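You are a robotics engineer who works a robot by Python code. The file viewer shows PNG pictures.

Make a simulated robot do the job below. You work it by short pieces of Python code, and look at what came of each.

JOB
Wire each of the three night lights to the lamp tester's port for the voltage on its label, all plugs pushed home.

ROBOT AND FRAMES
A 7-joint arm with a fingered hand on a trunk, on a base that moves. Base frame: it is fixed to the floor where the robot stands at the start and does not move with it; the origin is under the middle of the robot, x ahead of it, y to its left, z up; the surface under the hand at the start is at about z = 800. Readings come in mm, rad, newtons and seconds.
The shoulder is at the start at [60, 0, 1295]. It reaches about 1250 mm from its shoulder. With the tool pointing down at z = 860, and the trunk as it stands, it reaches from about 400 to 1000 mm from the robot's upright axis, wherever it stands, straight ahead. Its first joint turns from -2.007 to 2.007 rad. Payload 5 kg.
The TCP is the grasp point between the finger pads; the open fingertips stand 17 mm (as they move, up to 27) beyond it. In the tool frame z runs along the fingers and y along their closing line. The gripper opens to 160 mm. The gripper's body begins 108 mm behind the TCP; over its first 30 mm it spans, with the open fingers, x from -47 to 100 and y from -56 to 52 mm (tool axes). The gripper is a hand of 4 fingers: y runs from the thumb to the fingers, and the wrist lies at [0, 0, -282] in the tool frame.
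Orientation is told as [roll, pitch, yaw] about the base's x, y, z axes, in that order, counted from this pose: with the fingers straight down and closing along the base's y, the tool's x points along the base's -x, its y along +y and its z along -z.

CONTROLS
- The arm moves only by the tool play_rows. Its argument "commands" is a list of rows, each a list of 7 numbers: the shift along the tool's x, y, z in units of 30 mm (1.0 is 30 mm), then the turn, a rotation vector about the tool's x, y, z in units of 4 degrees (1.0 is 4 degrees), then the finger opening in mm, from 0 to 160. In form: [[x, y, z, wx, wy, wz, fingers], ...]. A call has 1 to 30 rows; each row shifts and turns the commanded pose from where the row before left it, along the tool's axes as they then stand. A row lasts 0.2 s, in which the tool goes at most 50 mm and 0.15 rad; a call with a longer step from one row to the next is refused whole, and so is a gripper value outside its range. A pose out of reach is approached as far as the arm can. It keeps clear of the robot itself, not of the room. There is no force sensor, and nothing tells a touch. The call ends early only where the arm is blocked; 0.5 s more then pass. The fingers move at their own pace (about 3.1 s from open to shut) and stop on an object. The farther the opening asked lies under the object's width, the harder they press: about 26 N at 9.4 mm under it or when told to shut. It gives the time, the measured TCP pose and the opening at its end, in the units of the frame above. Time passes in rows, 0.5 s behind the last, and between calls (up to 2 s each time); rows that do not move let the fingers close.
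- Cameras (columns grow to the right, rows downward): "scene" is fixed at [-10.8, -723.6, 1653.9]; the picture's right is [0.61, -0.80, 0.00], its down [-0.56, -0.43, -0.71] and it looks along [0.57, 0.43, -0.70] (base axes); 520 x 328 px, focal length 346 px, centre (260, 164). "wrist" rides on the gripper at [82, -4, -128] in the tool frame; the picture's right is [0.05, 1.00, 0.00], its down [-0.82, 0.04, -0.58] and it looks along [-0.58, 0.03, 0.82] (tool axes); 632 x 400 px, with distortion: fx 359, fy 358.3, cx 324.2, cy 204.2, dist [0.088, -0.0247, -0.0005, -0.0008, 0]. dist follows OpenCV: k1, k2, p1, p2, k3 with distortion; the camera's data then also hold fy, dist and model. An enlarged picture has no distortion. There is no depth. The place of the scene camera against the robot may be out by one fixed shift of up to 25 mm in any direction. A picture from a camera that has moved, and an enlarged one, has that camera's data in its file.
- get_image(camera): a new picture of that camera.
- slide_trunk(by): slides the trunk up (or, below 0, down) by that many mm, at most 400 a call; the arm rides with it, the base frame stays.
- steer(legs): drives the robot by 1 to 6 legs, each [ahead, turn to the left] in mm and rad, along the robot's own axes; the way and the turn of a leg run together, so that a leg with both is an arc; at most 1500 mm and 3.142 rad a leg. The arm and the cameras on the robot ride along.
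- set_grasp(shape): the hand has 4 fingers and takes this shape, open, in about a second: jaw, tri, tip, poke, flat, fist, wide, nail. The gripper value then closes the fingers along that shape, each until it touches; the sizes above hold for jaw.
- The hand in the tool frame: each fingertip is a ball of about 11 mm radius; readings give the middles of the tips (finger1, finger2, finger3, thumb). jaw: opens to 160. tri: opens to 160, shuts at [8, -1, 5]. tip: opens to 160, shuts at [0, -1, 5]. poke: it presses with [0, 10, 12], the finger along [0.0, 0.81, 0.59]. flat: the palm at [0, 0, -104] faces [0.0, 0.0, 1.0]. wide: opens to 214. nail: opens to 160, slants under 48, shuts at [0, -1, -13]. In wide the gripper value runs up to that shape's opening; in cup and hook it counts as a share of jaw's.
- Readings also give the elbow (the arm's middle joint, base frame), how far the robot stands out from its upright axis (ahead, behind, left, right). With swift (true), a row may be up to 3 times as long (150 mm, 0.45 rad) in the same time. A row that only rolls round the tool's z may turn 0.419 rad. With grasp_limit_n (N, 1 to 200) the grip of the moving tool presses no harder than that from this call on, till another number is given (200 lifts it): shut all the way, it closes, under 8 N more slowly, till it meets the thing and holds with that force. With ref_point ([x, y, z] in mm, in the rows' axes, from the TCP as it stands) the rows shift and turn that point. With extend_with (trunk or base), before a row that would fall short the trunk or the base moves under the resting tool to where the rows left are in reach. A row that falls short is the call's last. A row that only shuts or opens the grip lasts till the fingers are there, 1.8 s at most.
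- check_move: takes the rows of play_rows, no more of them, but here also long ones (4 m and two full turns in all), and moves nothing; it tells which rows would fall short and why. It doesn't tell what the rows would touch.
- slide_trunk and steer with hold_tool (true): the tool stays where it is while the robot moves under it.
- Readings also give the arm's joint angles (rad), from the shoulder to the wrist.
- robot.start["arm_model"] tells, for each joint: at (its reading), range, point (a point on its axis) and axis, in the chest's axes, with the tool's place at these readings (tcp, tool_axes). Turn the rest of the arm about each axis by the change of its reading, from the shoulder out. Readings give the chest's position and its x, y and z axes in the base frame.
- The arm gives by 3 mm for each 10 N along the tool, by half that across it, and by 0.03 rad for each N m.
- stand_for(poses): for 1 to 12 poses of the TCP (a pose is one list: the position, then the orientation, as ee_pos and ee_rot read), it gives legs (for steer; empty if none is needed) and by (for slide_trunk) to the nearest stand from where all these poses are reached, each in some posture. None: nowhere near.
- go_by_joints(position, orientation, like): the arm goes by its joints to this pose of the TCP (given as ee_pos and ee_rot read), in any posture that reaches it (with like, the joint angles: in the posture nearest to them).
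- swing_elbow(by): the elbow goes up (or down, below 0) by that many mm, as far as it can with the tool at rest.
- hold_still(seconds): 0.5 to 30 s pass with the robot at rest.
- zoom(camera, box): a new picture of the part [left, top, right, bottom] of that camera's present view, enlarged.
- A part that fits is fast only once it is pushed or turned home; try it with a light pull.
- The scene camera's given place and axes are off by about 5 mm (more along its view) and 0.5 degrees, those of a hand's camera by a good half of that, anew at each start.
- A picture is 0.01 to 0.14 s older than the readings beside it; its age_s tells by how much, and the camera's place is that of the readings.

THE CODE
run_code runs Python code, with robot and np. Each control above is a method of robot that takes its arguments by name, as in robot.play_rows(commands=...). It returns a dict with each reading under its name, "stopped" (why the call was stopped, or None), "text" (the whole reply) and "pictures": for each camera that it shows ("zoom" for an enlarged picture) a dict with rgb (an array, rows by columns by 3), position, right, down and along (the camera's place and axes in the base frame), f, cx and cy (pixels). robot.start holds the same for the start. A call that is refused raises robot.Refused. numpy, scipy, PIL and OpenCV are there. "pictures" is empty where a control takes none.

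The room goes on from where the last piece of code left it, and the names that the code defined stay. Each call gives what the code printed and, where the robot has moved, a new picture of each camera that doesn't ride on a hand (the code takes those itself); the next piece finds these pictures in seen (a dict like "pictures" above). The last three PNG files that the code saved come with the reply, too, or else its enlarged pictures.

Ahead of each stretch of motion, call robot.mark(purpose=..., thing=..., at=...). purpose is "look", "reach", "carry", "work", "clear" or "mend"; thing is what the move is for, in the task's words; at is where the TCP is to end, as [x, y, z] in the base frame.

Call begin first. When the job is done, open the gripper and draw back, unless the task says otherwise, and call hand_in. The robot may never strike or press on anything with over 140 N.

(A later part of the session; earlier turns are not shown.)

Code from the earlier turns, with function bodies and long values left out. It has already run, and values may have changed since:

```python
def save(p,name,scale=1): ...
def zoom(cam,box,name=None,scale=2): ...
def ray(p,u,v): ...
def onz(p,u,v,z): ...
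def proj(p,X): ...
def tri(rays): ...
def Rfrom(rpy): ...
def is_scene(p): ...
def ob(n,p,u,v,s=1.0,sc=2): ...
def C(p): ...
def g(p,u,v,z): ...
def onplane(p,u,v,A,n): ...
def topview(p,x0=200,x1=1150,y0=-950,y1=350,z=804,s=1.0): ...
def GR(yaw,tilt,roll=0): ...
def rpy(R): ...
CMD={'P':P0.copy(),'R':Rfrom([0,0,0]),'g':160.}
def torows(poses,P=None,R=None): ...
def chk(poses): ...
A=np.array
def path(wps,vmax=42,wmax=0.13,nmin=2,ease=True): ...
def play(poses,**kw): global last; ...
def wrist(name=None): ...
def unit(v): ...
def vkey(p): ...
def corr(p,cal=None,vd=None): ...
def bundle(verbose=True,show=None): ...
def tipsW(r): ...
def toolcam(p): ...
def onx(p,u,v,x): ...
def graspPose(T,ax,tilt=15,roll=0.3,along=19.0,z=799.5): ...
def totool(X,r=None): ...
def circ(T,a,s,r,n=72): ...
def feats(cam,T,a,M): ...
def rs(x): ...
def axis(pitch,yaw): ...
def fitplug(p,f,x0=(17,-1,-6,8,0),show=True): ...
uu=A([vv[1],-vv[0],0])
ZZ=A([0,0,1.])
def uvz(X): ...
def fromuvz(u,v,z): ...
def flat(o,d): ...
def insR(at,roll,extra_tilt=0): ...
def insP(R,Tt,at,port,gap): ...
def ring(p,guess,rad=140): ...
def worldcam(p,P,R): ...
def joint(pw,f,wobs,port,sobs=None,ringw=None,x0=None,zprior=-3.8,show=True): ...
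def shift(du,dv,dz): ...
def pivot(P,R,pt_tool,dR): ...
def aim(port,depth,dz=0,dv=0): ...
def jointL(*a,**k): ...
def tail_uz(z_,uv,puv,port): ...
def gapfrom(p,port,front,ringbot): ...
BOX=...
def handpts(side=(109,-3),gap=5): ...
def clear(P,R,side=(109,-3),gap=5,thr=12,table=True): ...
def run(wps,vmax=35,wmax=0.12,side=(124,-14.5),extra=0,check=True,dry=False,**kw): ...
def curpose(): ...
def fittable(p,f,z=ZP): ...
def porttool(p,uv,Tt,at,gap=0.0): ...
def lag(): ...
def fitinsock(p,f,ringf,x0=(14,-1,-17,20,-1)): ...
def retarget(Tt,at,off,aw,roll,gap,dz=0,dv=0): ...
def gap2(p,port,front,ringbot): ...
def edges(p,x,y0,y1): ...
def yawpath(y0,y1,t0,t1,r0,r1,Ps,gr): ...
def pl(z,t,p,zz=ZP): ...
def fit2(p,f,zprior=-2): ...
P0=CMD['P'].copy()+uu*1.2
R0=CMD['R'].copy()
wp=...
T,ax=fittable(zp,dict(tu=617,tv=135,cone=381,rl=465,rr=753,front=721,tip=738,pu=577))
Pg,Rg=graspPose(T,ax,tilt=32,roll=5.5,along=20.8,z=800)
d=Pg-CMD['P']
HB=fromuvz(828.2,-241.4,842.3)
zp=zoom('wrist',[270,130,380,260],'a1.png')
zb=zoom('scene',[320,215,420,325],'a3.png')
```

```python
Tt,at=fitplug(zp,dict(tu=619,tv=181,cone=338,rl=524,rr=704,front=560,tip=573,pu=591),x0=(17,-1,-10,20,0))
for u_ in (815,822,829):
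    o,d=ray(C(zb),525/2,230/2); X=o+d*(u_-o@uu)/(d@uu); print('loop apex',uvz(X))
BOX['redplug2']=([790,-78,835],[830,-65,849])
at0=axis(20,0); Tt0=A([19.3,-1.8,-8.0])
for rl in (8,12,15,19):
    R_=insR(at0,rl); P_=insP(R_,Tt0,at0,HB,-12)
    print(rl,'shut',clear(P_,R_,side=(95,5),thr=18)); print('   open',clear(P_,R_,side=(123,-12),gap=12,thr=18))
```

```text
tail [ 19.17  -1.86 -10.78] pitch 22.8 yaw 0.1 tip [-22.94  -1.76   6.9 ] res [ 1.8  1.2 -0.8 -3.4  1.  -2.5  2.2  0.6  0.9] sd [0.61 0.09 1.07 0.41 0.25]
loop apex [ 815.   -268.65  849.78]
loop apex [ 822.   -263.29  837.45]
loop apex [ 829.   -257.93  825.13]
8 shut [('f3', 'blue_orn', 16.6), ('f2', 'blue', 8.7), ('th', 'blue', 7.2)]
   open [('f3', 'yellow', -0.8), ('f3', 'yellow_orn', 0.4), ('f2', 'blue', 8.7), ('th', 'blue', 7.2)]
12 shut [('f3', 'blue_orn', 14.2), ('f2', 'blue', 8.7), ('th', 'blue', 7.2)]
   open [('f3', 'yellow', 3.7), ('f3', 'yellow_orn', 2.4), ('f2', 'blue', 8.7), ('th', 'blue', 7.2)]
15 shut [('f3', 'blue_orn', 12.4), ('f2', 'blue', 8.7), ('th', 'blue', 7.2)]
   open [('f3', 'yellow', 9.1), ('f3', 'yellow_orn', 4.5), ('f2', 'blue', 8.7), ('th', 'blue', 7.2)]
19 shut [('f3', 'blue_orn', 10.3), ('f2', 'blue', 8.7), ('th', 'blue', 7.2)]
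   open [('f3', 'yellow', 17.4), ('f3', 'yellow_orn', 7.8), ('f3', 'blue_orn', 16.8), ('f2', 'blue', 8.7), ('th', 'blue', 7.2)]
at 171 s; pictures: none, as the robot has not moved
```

```python
at0=axis(20.5,0); Tt0=A([19.0,-1.8,-8.3])
Ri=insR(at0,17); Pi=insP(Ri,Tt0,at0,HB,18)+ZZ*1.5
wp=[(fromuvz(462,310,868),GR(-178,31,5.5),0),(fromuvz(515,170,890),GR(-138,28,7),0),(fromuvz(580,10,895),GR(-97,25,10),0),(fromuvz(650,-140,888),GR(-60,23,13),0),(fromuvz(725,-222,866),GR(-36,21,16),0),(Pi-uu*22+ZZ*3,Ri,0),(Pi,Ri,0)]
ps=path(wp,vmax=30,wmax=0.12); print(len(ps))
t=robot.check_move(commands=torows((ps+[(Pi+uu*32,Ri,0)])[-30:] if len(ps)<30 else ps[::2]+[(Pi,Ri,0),(Pi+uu*32,Ri,0)]))['text']; print(t)
if 'every row is in reach' in t:
    robot.mark(purpose='carry',thing='white plug to the blue cloud light (9 V)',at=list(map(float,Pi)))
    run(wp,vmax=30 if len(ps)<30 else 33,side=(100,2),extra=1,grasp_limit_n=16); lag()
    zp=zoom('wrist',[270,130,380,260],'a1.png')
    w=wrist('a2.png')
    zs=zoom('scene',[340,220,390,270],'a3.png')
```

```text
26
every row is in reach
fingertips at the last pose, as now bent (base frame): [[607.0, -521.0, 866.0], [579.0, -618.0, 856.0], [652.0, -556.0, 887.0], [563.0, -641.0, 850.0]]
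26 rows; near: {}
t 177.2 pos [ 549.  -609.4  841.7] err [ 0.21  1.11 -1.55] rot err deg [-0.01  0.12 -0.11] grip 3.2
tips [[29.2, 94.1, 3.6], [-0.5, 12.0, -11.7], [-29.9, 93.2, 4.8], [0.0, -15.1, -13.9]] q [1.161, 1.112, 0.175, 1.539, -2.433, -0.426, 0.433] elbow [250.5, -422.7, 1475.5] chest [0.3, -0.0, 1292.5]
lag uvz [-0.39  1.06 -1.55] rot uvz [-0.07  0.09 -0.11]
at 177 s; pictures: scene, a1.png, a2.png, a3.png
```

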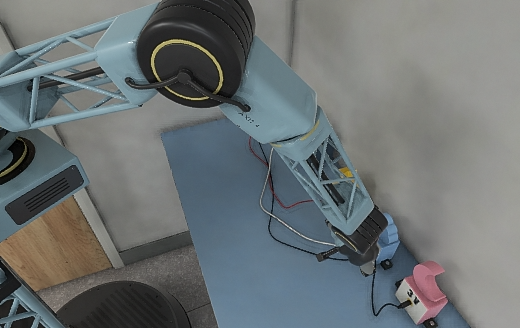

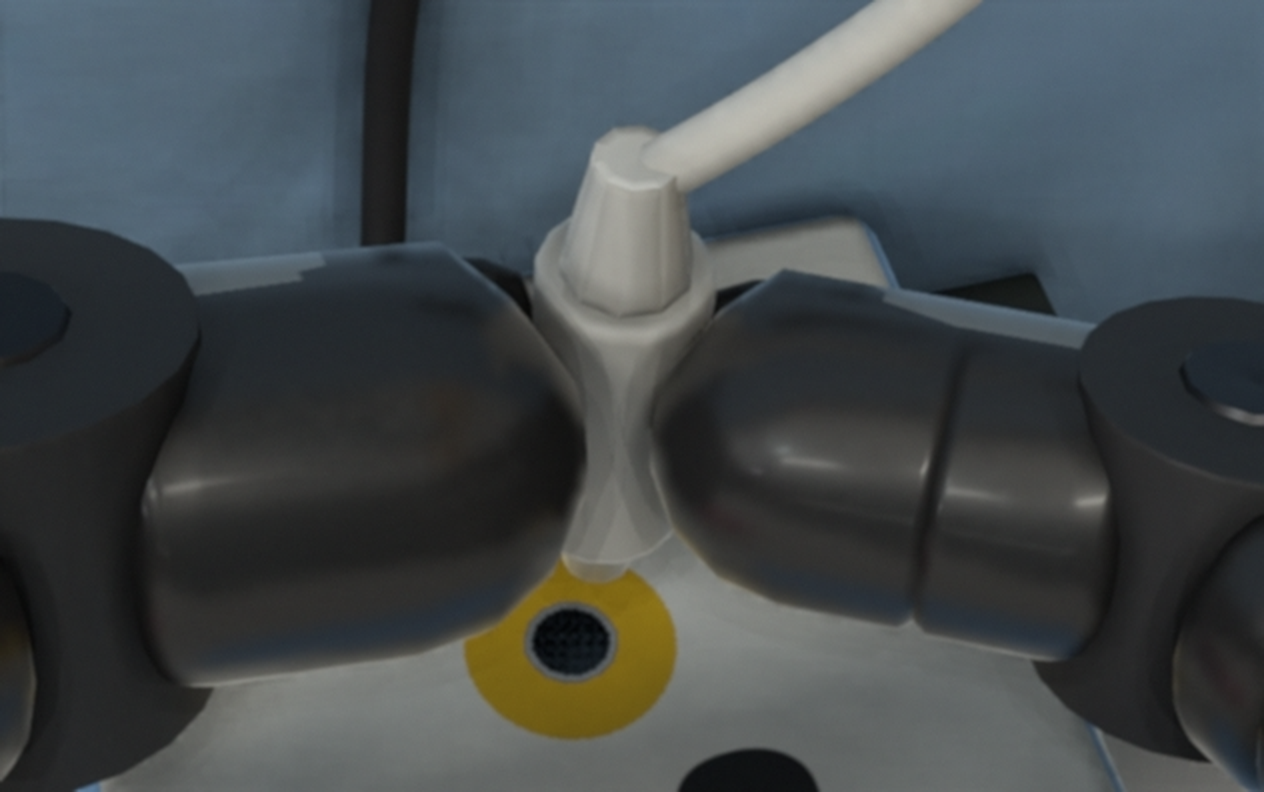

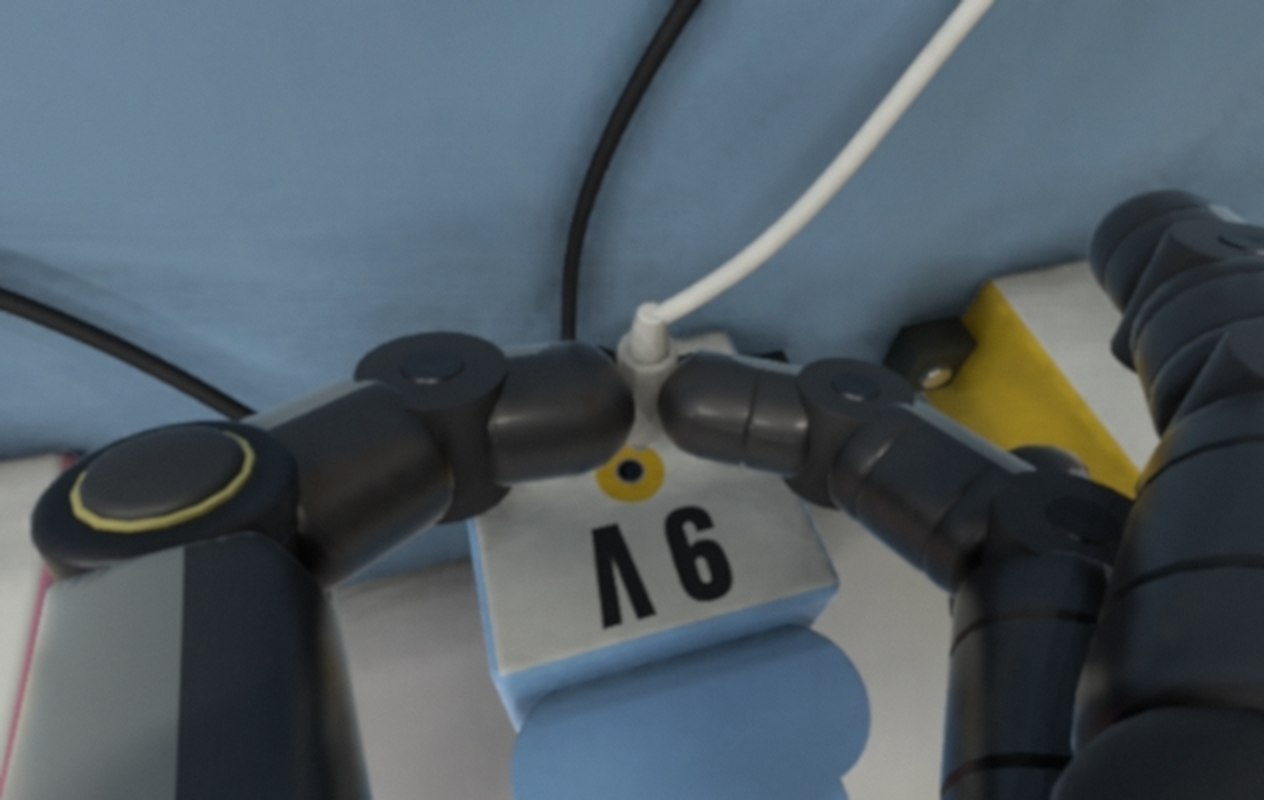

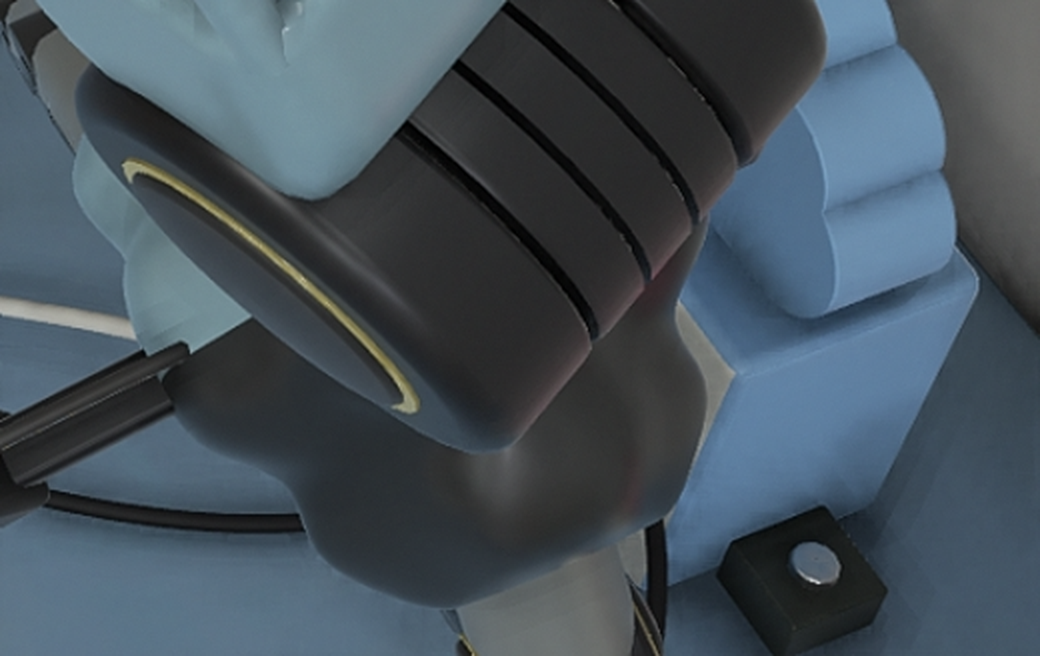

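```python
zr=zoom('wrist',[295,205,345,265],'a1.png')
print(ring(zp,(571,642),125)); print(ring(zr,(570,400),300))
f=dict(tu=630,tv=158,cone=317,rl=535,rr=714,front=564,tip=584,pu=597)
Tt,at,off,aw=joint(zp,f,[(zp,HB,(571.5,642))],HB,ringw=(zp,212.5,17.87),x0=(18,-1.5,-9,20,0),zprior=-2)
```

```text
[(576.2, 655.2, 162.0, 208.0), (571.0, 642.3, 83.6, 95.9)]
[(577.5, 430.3, 354.4, 453.9), (565.9, 401.8, 178.1, 205.8)]
dpose [ 1.74 -0.08  1.09] [-0.01 -0.02 -0.  ] tail [19.33 -1.17 -8.01] pitch 18.5 yaw -0.1
res [ 1.1  0.4 -0.  -1.5 -0.  -1.5  1.2  0.4  0.1  0.   0.2 -0.9  1.2 -0.8  0.9 -0.1 -0.1 -0. ]
tip-port (u,v,z) [-16.69   0.62   3.08] axis dev deg (v,z) [-0.73  1.81]
at 177 s; pictures: a1.png
```

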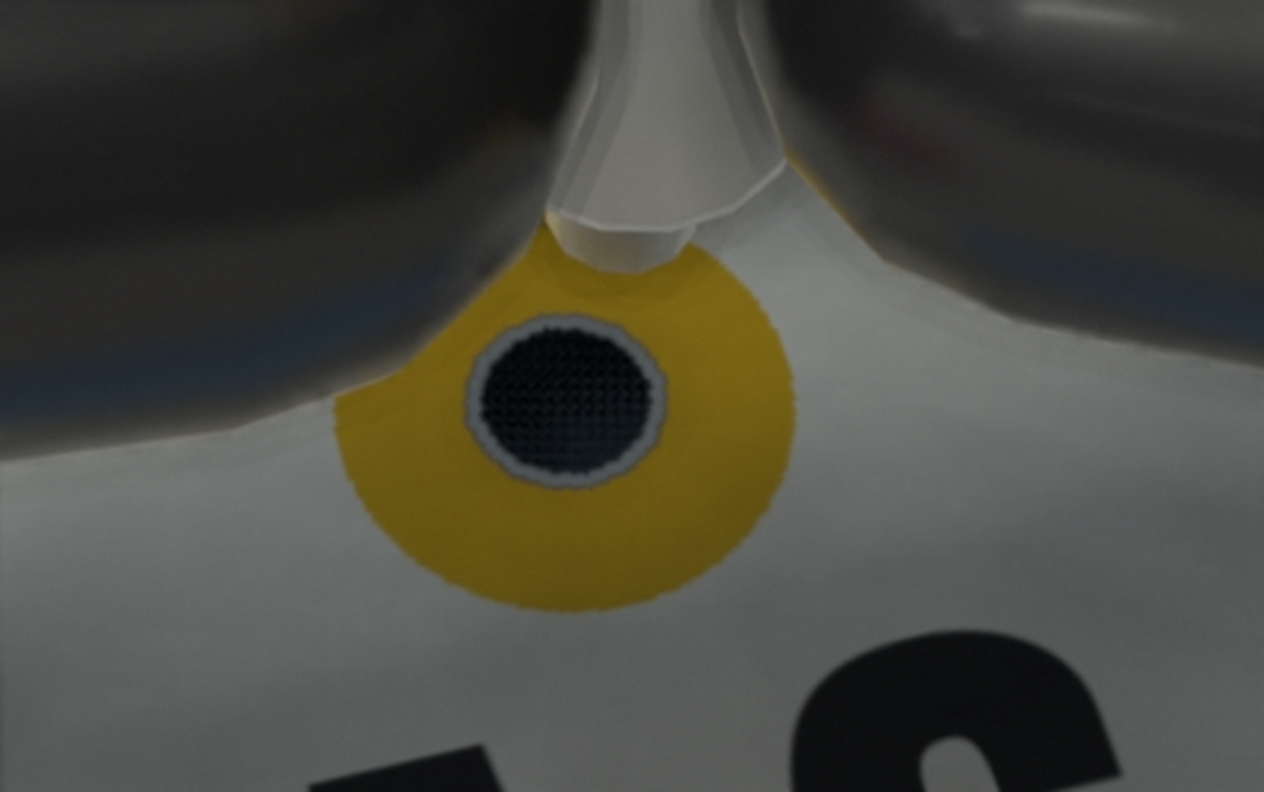

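```python
off=A([-16.5,0.65,2.9])
Pn,Rn=retarget(Tt,at,off,aw,None,3.0,dz=0.2)
print(uvz(Pn-CMD['P']))
robot.mark(purpose='carry',thing='white plug to the blue cloud light (9 V)',at=list(map(float,Pn)))
play([(Pn-uu*9+ZZ*0.8,Rn,0),(Pn-uu*3.5,Rn,0),(Pn,Rn,0)]); lag()
zp=zoom('wrist',[270,130,380,260],'a1.png')
zr=zoom('wrist',[295,200,345,260],'a2.png')
```

```text
[13.43 -0.96 -1.92]
t 178.3 pos [ 561.1 -617.8  841. ] err [ 1.31  0.48 -0.34] rot err deg [ 0.1  -0.13  0.16] grip 3.2
tips [[29.2, 94.1, 3.6], [-0.5, 12.0, -11.7], [-29.9, 93.2, 4.8], [0.0, -15.1, -13.9]] q [1.108, 1.131, 0.117, 1.47, -2.454, -0.497, 0.487] elbow [276.6, -420.5, 1464.6] chest [0.2, -0.0, 1292.5]
lag uvz [ 0.87  1.08 -0.34] rot uvz [ 0.15 -0.06  0.16]
at 178 s; pictures: scene, a1.png, a2.png
```

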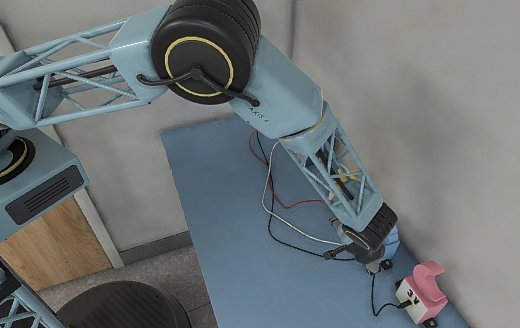

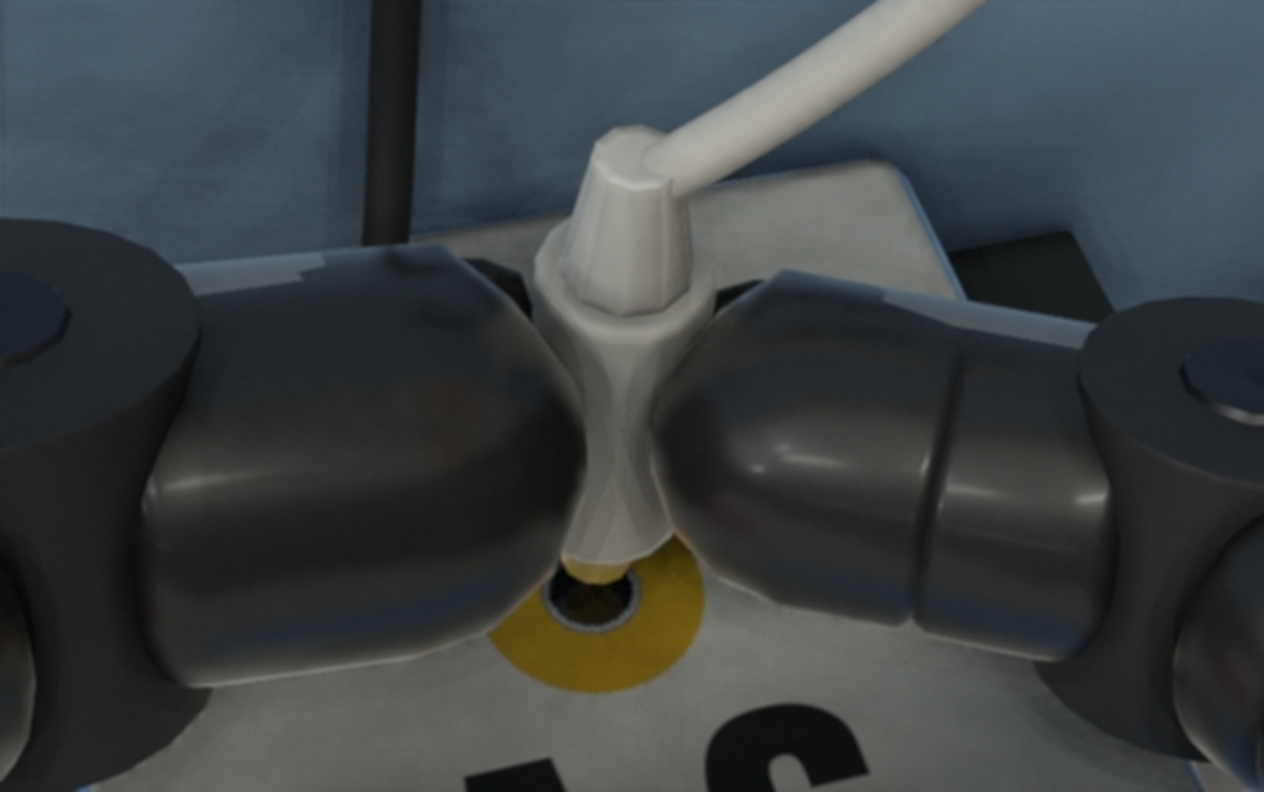

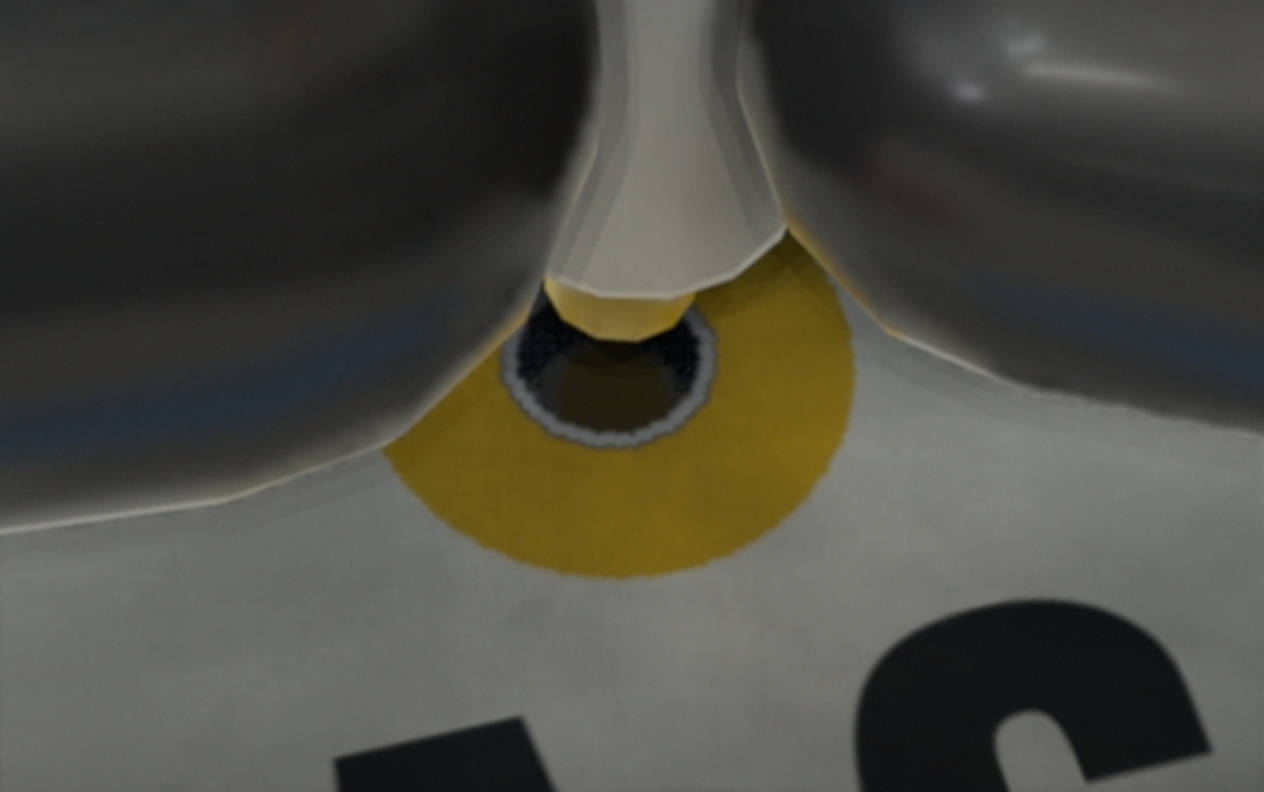

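```python
for gp in (2,3,4): porttool(zr,(609,356),Tt,at,gp)
r_=joint(zp,f,[(zr,HB,(609,356))],HB,ringw=(zr,490,17.87),x0=(18,-1.5,-9,20,0),zprior=-2)
```

```text
hole (tool) [-26.08  -1.58   6.48] tip-hole uvz [-2.    0.52 -0.58] ring width px 494.3 hole world [ 825.9  -241.8   842.81] axis dev [0.17 0.08]
hole (tool) [-26.82  -1.55   7.41] tip-hole uvz [-3.    0.3   0.03] ring width px 490.9 hole world [ 826.9  -241.58  842.2 ] axis dev [0.17 0.08]
hole (tool) [-27.57  -1.52   8.33] tip-hole uvz [-4.    0.09  0.63] ring width px 487.5 hole world [ 827.9  -241.36  841.6 ] axis dev [0.17 0.08]
dpose [0.95 0.1  0.29] [-0. -0. -0.] tail [19.33 -1.17 -8.01] pitch 18.5 yaw -0.1
res [ 1.1  0.4 -0.  -1.5 -0.  -1.5  1.2  0.4  0.1  0.   0.1 -0.2  0.7 -0.3  0.2 -0.  -0.  -0. ]
tip-port (u,v,z) [-3.35  0.24  0.23] axis dev deg (v,z) [0.19 0.09]
at 178 s; pictures: none, as the robot has not moved
```

```python
R_=CMD['R']
robot.mark(purpose='work',thing='push white plug into the blue cloud light',at=list(map(float,shift(19,0,0))))
play([(shift(d,-0.2,0),R_,0) for d in (2,4,6,8,10)],grasp_limit_n=24); lag()
zp=zoom('wrist',[270,130,380,260],'a1.png')
zr=zoom('wrist',[295,195,350,240],'a2.png')
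```

```text
t 179.6 pos [ 565.7 -622.4  840.1] err [-2.55  1.21 -1.24] rot err deg [ 0.17 -0.04  0.16] grip 1.9
tips [[29.3, 94.5, 4.1], [-0.1, 11.5, -9.8], [-30.9, 95.8, 4.0], [0.0, -15.1, -13.9]] q [1.094, 1.14, 0.105, 1.445, -2.452, -0.511, 0.501] elbow [279.1, -416.6, 1460.6] chest [0.0, 0.2, 1292.5]
lag uvz [-2.81 -0.28 -1.24] rot uvz [0.16 0.05 0.16]
at 180 s; pictures: scene, a1.png, a2.png
```

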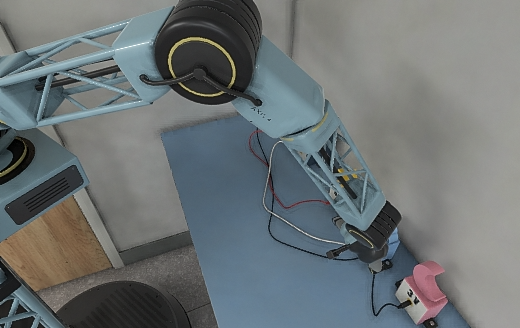

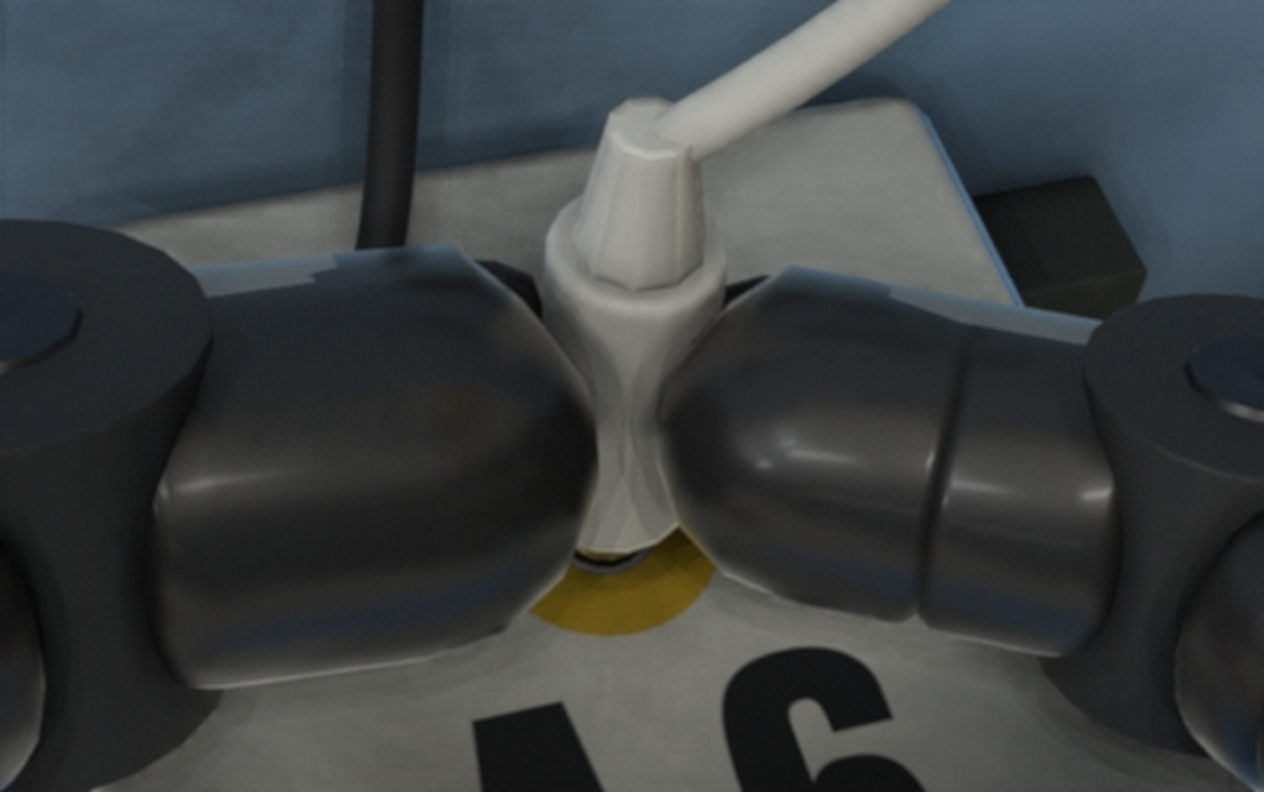

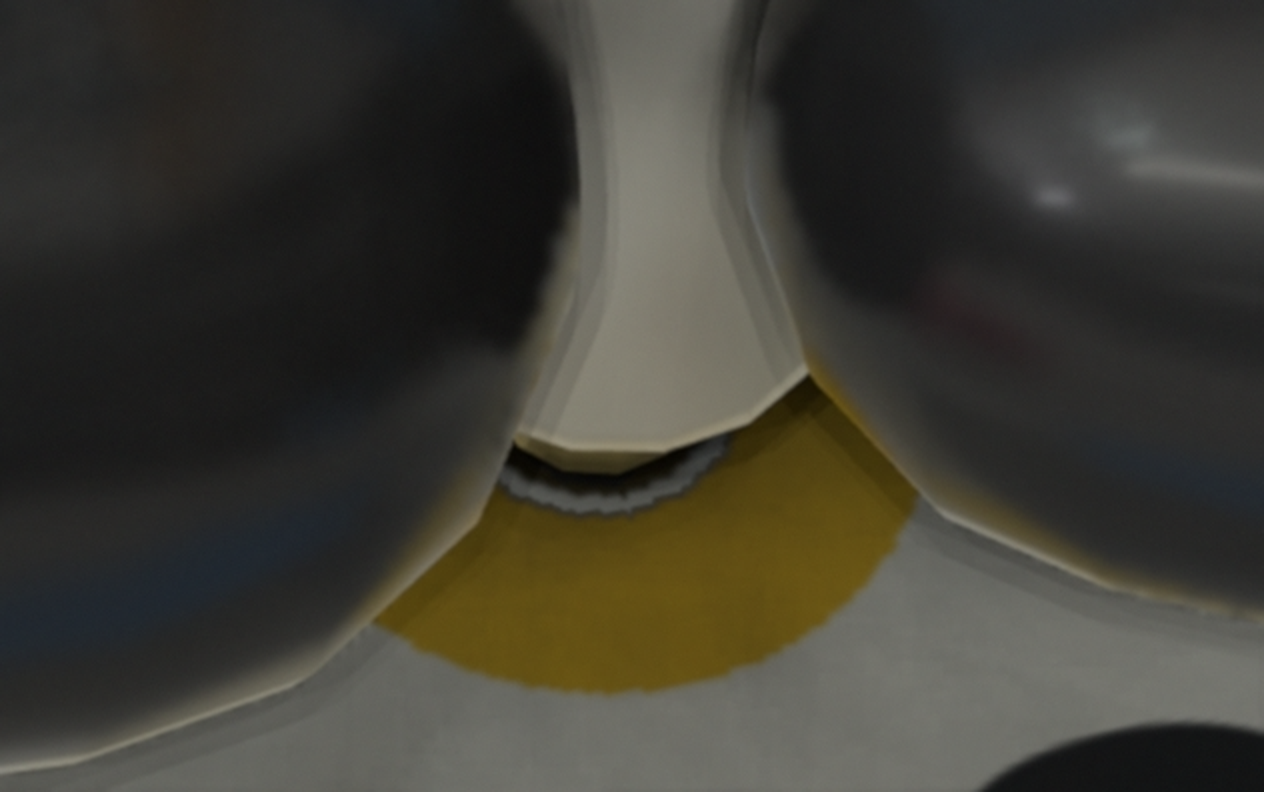

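```python
print('gap',gap2(zr,HB,452,694))
f=dict(tu=645,tv=128,cone=292,rl=545,rr=726,front=553)
print((Tt+at*Tt[0])[2])
T2,a2=fit2(zp,f,zprior=(Tt+at*Tt[0])[2])
T2,a2=fit2(zp,f,zprior=-1.3)
```

```text
gap 6.2
-1.859716912678742
tail [21.24 -0.51 -7.71] pitch 16.2 yaw 0.1 axis dev (v,z) [-0.35  2.32] res [ 0.1  0.8 -0.9 -1.2  1.1  0.2  0.3]
tail [20.89 -0.48 -7.04] pitch 15.9 yaw 0.1 axis dev (v,z) [-0.43  2.59] res [ 0.   1.1 -1.2 -0.7  0.7  0.1 -0.1]
at 180 s; pictures: none, as the robot has not moved
```

```python
play([(shift(d,-0.15,z_),R_,0) for d,z_ in ((0.5,0.7),(2,1.0),(3.5,1.0),(5,1.0))],grasp_limit_n=200); lag()
zp=zoom('wrist',[270,130,380,260],'a1.png')
zr=zoom('wrist',[295,195,350,240],'a2.png')
```

```text
t 180.9 pos [ 571.  -624.6  841.2] err [-1.46  1.72 -1.14] rot err deg [0.23 0.05 0.21] grip 0.5
tips [[29.3, 94.5, 4.1], [-0.1, 11.5, -9.8], [-30.9, 95.8, 4.0], [0.0, -15.1, -13.9]] q [1.086, 1.141, 0.094, 1.431, -2.456, -0.525, 0.513] elbow [285.7, -415.0, 1458.4] chest [-0.1, 0.3, 1292.5]
lag uvz [-2.14  0.72 -1.14] rot uvz [0.17 0.16 0.21]
at 181 s; pictures: scene, a1.png, a2.png
```

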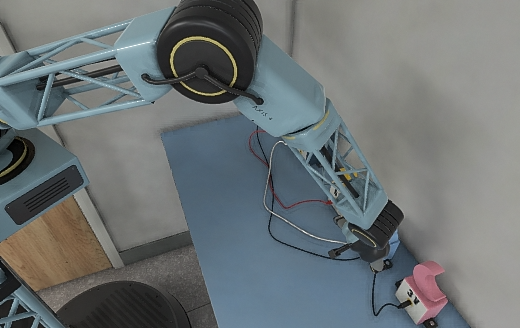

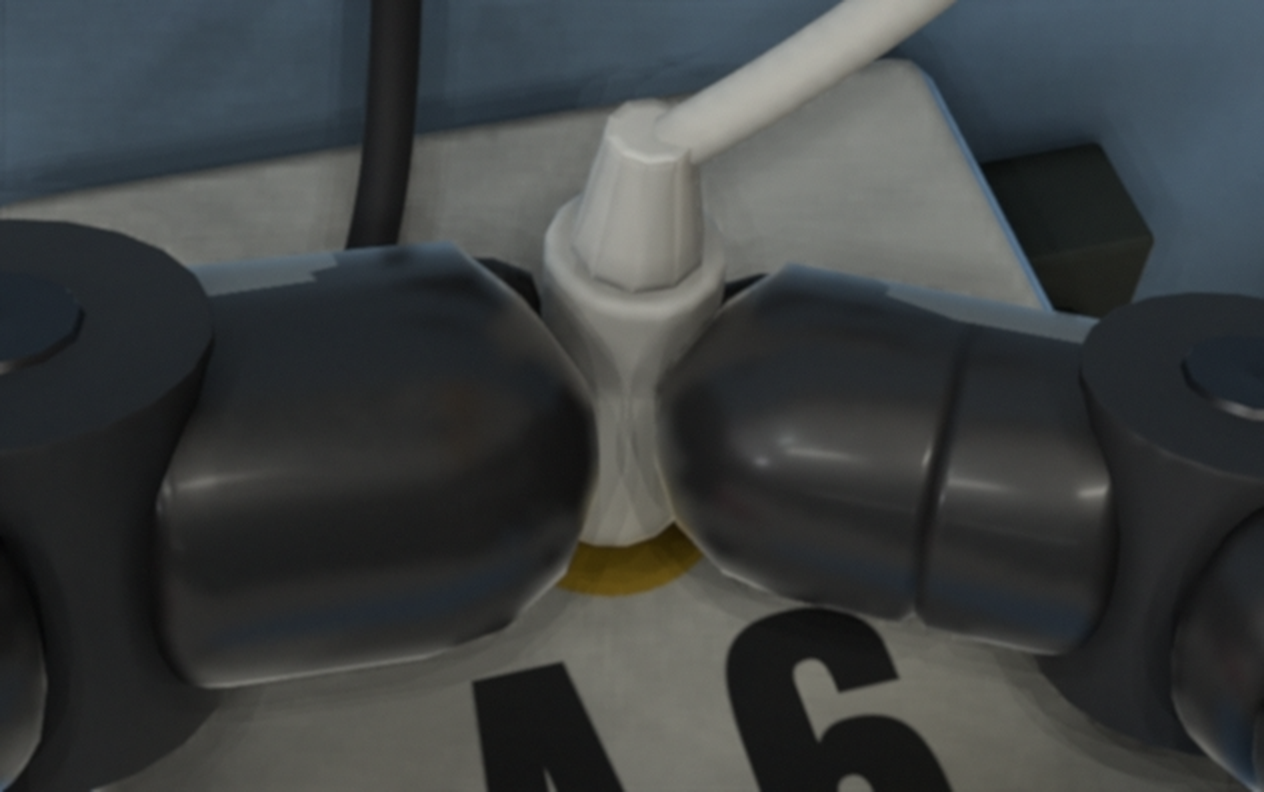

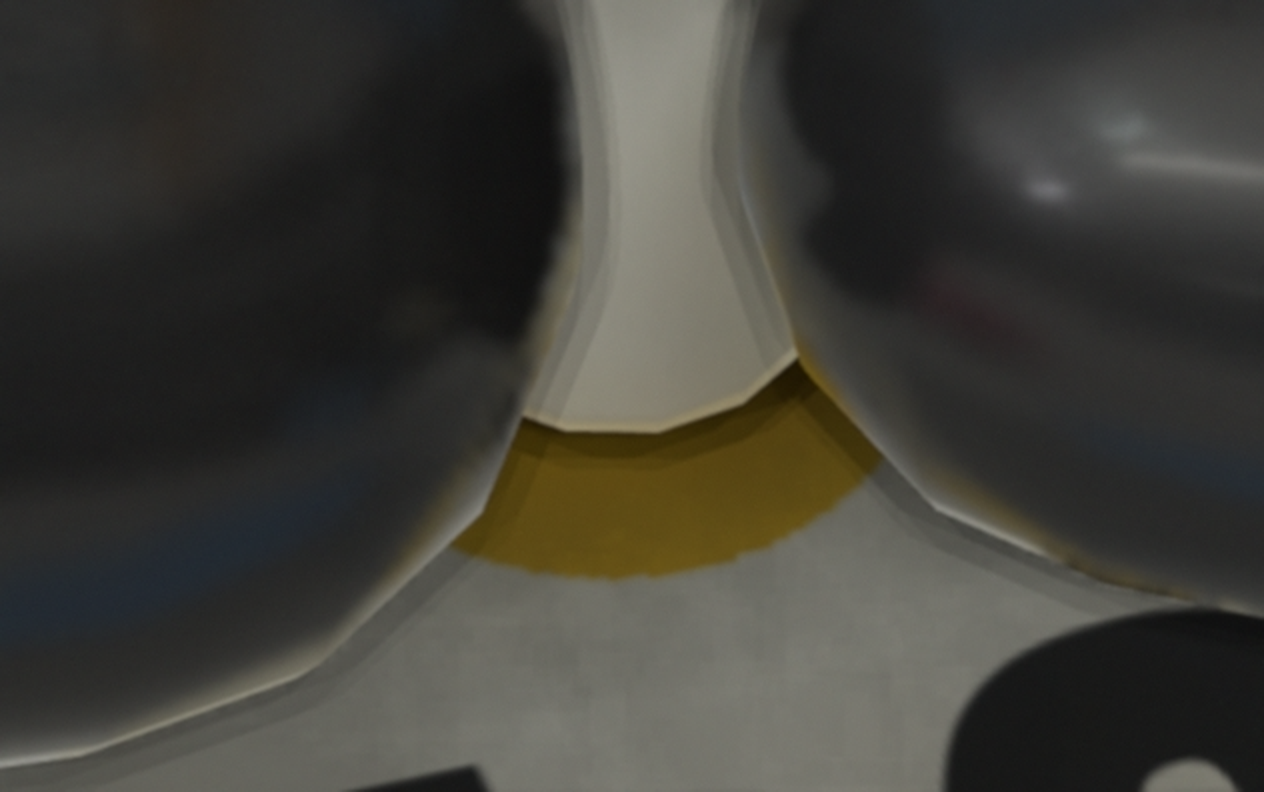

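```python
print('gap',gap2(zr,HB,433,579))
T2,a2=fit2(zp,dict(tu=645,tv=131,cone=293,rl=545,rr=726,front=546),zprior=-1.5)
play([(shift(d,0,0.2),R_,0) for d in (1.4,2.8,4.0)]); lag()
zp=zoom('wrist',[270,130,380,260],'a1.png')
zr=zoom('wrist',[295,195,350,240],'a2.png')
```

```text
gap 1.57
tail [21.11 -0.5  -7.81] pitch 17.7 yaw 0.1 axis dev (v,z) [0.1  0.84] res [ 0.1  0.5 -0.6 -1.1  1.   0.1  0.4]
t 182.0 pos [ 574.9 -627.4  843. ] err [-0.98  0.99  0.46] rot err deg [0.23 0.05 0.21] grip 0.1
tips [[29.3, 94.5, 4.1], [-0.1, 11.5, -9.8], [-30.9, 95.8, 4.0], [0.0, -15.1, -13.9]] q [1.079, 1.145, 0.089, 1.419, -2.454, -0.534, 0.518] elbow [289.3, -415.5, 1457.3] chest [-0.1, 0.3, 1292.5]
lag uvz [-1.35  0.34  0.46] rot uvz [0.17 0.16 0.21]
at 182 s; pictures: scene, a1.png, a2.png
```

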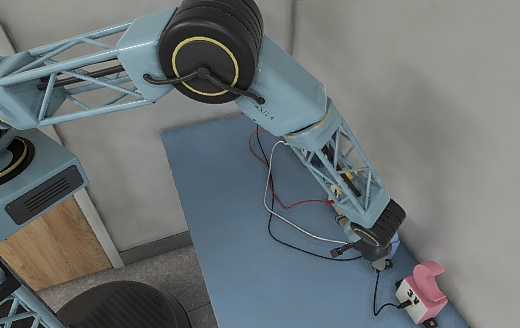

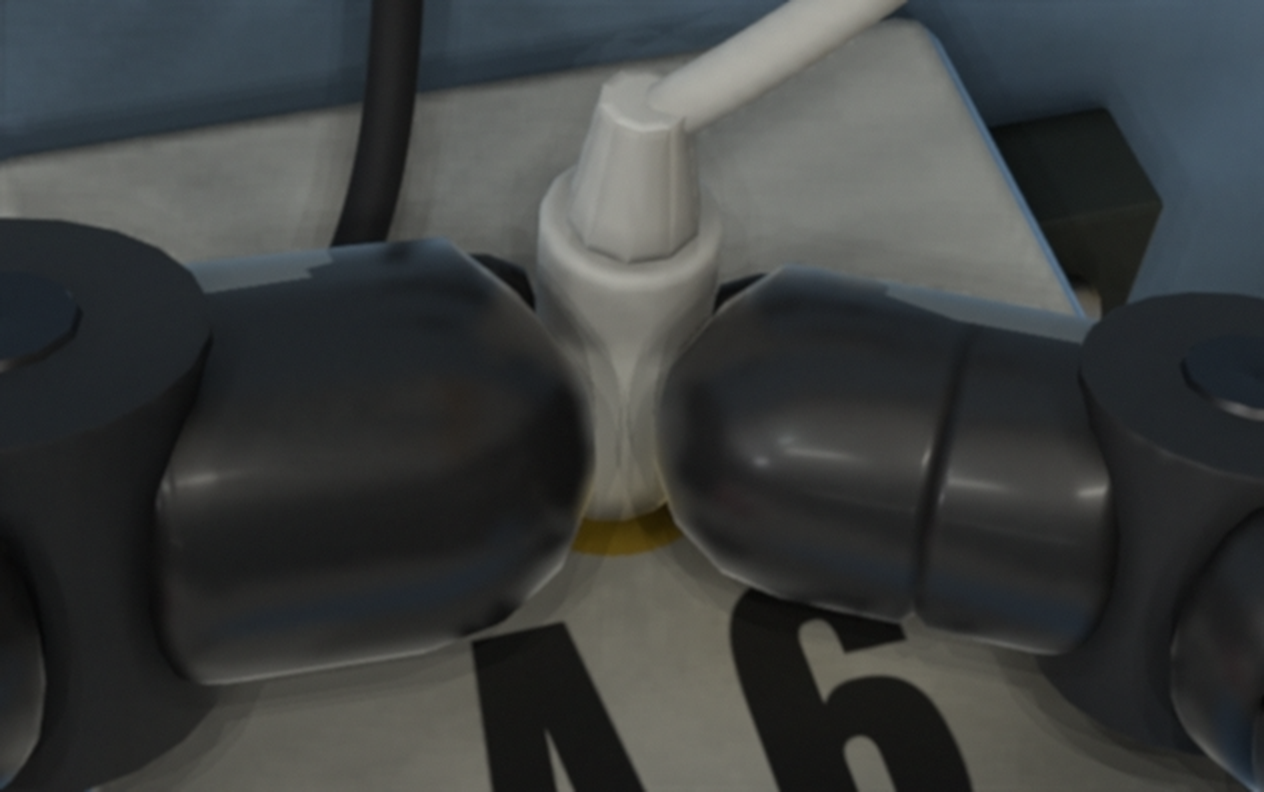

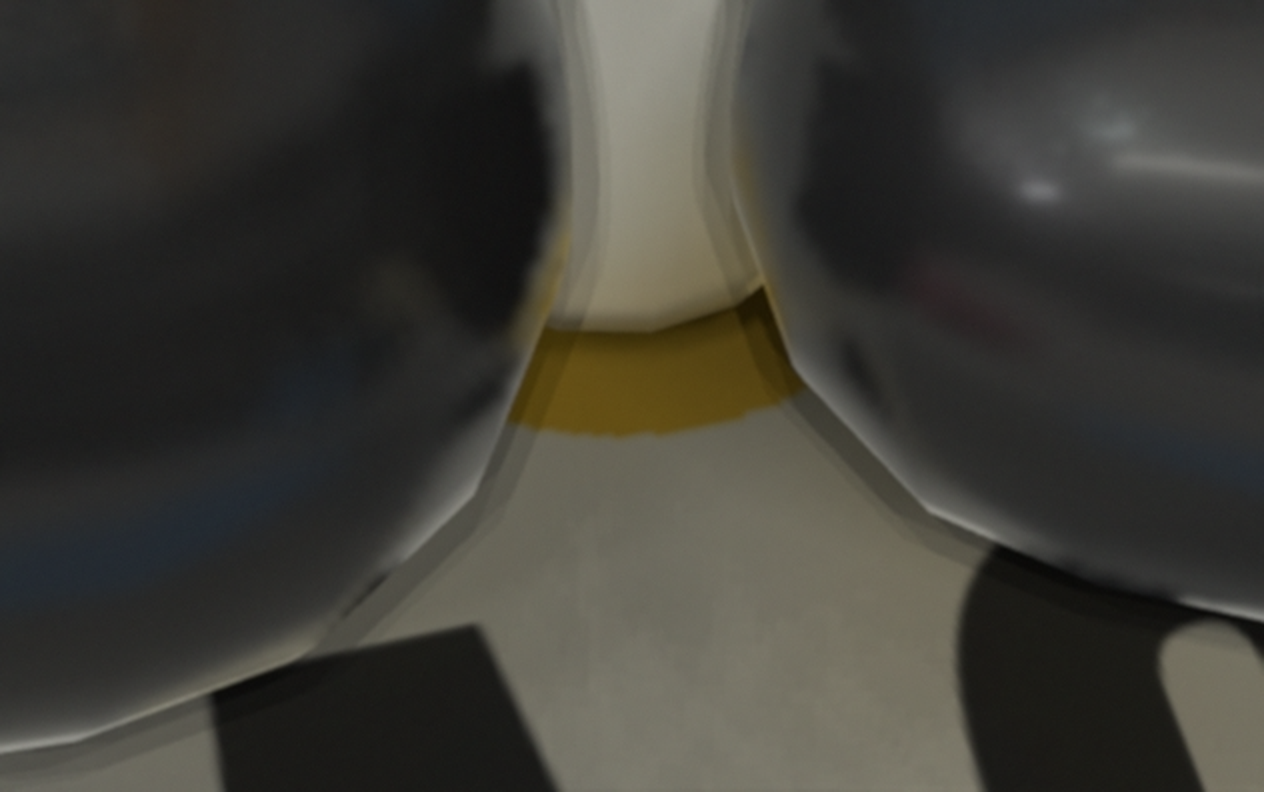

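```python
print('gap',gap2(zr,HB,333,436))
robot.mark(purpose='work',thing='white plug, light pull check',at=list(map(float,shift(-3.3,0,0))))
play([(shift(-1.7,0,0),R_,0),(shift(-3.3,0,0),R_,0)]); lag()
zr=zoom('wrist',[295,195,350,240],'a1.png')
P0=CMD['P']+uu*1.0; R0=CMD['R'].copy()
wp=[(P0-R0[:,2]*24-uu*3,R0,12),(fromuvz(760,-262,905),GR(-31,19,14),17),(fromuvz(690,-270,965),GR(-31,22,10),40),(fromuvz(610,-270,1010),GR(-31,25,6),60)]
run(wp,vmax=38,dry=True)
```

```text
gap -0.48
t 183.1 pos [ 575.3 -627.7  842.5] err [ 2.24 -1.02 -0.04] rot err deg [ 0.09 -0.06  0.2 ] grip 0.0
tips [[30.1, 94.5, 4.7], [0.1, 11.0, -9.1], [-30.0, 93.6, 5.3], [0.0, -15.1, -13.9]] q [1.08, 1.145, 0.091, 1.421, -2.45, -0.531, 0.513] elbow [286.1, -414.4, 1457.5] chest [0.4, 0.1, 1292.5]
lag uvz [ 2.45  0.29 -0.04] rot uvz [ 0.1 -0.   0.2]
9 rows; near: {}
every row is in reach
fingertips at the last pose, as now bent (base frame): [[412.0, -452.0, 1003.0], [386.0, -536.0, 1020.0], [457.0, -482.0, 1028.0], [371.0, -558.0, 1021.0]]
at 183 s; pictures: scene, a1.png
```

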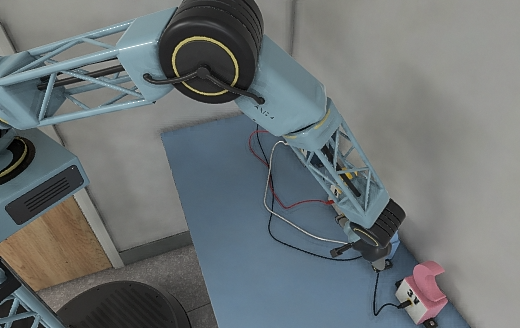

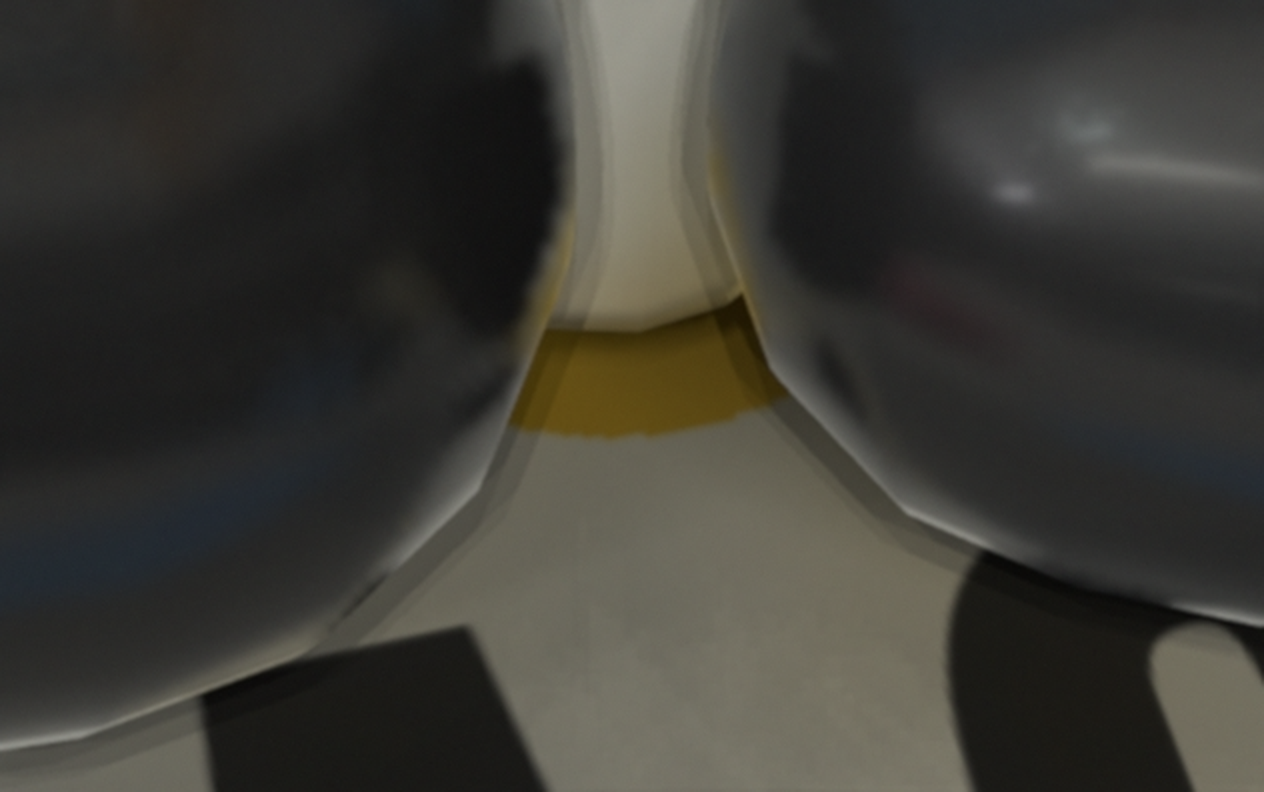

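```python
wp=[(P0-R0[:,2]*24-uu*3,R0,12),(fromuvz(762,-250,905),GR(-30,18,14),17),(fromuvz(670,-195,965),GR(-24,15,8),60),(fromuvz(560,-90,1005),GR(-14,12,2),60)]
ps=path(wp,vmax=38,wmax=0.12)
t=robot.check_move(commands=torows([(P0,R0,12)]*2+ps))['text']; print(t)
if 'every row is in reach' in t:
    robot.mark(purpose='clear',thing='white plug in the blue cloud light',at=list(map(float,wp[-1][0])))
    play([(P0,R0,12)]*2,grasp_limit_n=6)
    run(wp,vmax=38)
    s=robot.get_image(camera='scene')['pictures']['scene']
    z1=zoom('scene',[235,85,455,330-2],'a1.png')
    z2=zoom('scene',[255,100,315,160],'a2.png')
    w=wrist('a3.png')
```

```text
every row is in reach
fingertips at the last pose, as now bent (base frame): [[429.0, -268.0, 998.0], [435.0, -356.0, 1015.0], [486.0, -283.0, 1010.0], [428.0, -381.0, 1018.0]]
t 184.2 pos [ 575.1 -627.9  842.1] err [ 1.19 -0.7  -0.44] rot err deg [0.11 0.07 0.29] grip 12.0
tips [[30.0, 123.9, -14.3], [0.1, 17.4, -11.6], [-29.8, 124.0, -14.2], [-0.2, -19.5, -14.1]] q [1.079, 1.147, 0.089, 1.419, -2.45, -0.532, 0.515] elbow [286.4, -414.6, 1458.4] chest [0.3, -0.0, 1292.5]
11 rows; near: {}
t 186.9 pos [ 431.4 -366.8 1004.4] err [-1.65 -0.51 -0.6 ] rot err deg [-0.02  0.08  0.15] grip 60.1
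tips [[30.0, 123.9, -14.3], [0.5, 40.9, -2.7], [-29.8, 124.0, -14.2], [-0.5, -42.3, -5.3]] q [0.871, 0.531, 0.014, 2.285, -2.449, -0.223, 0.288] elbow [248.8, -219.2, 1702.1] chest [-0.5, -1.5, 1294.4]
at 187 s; pictures: scene, a1.png, a2.png, a3.png
```

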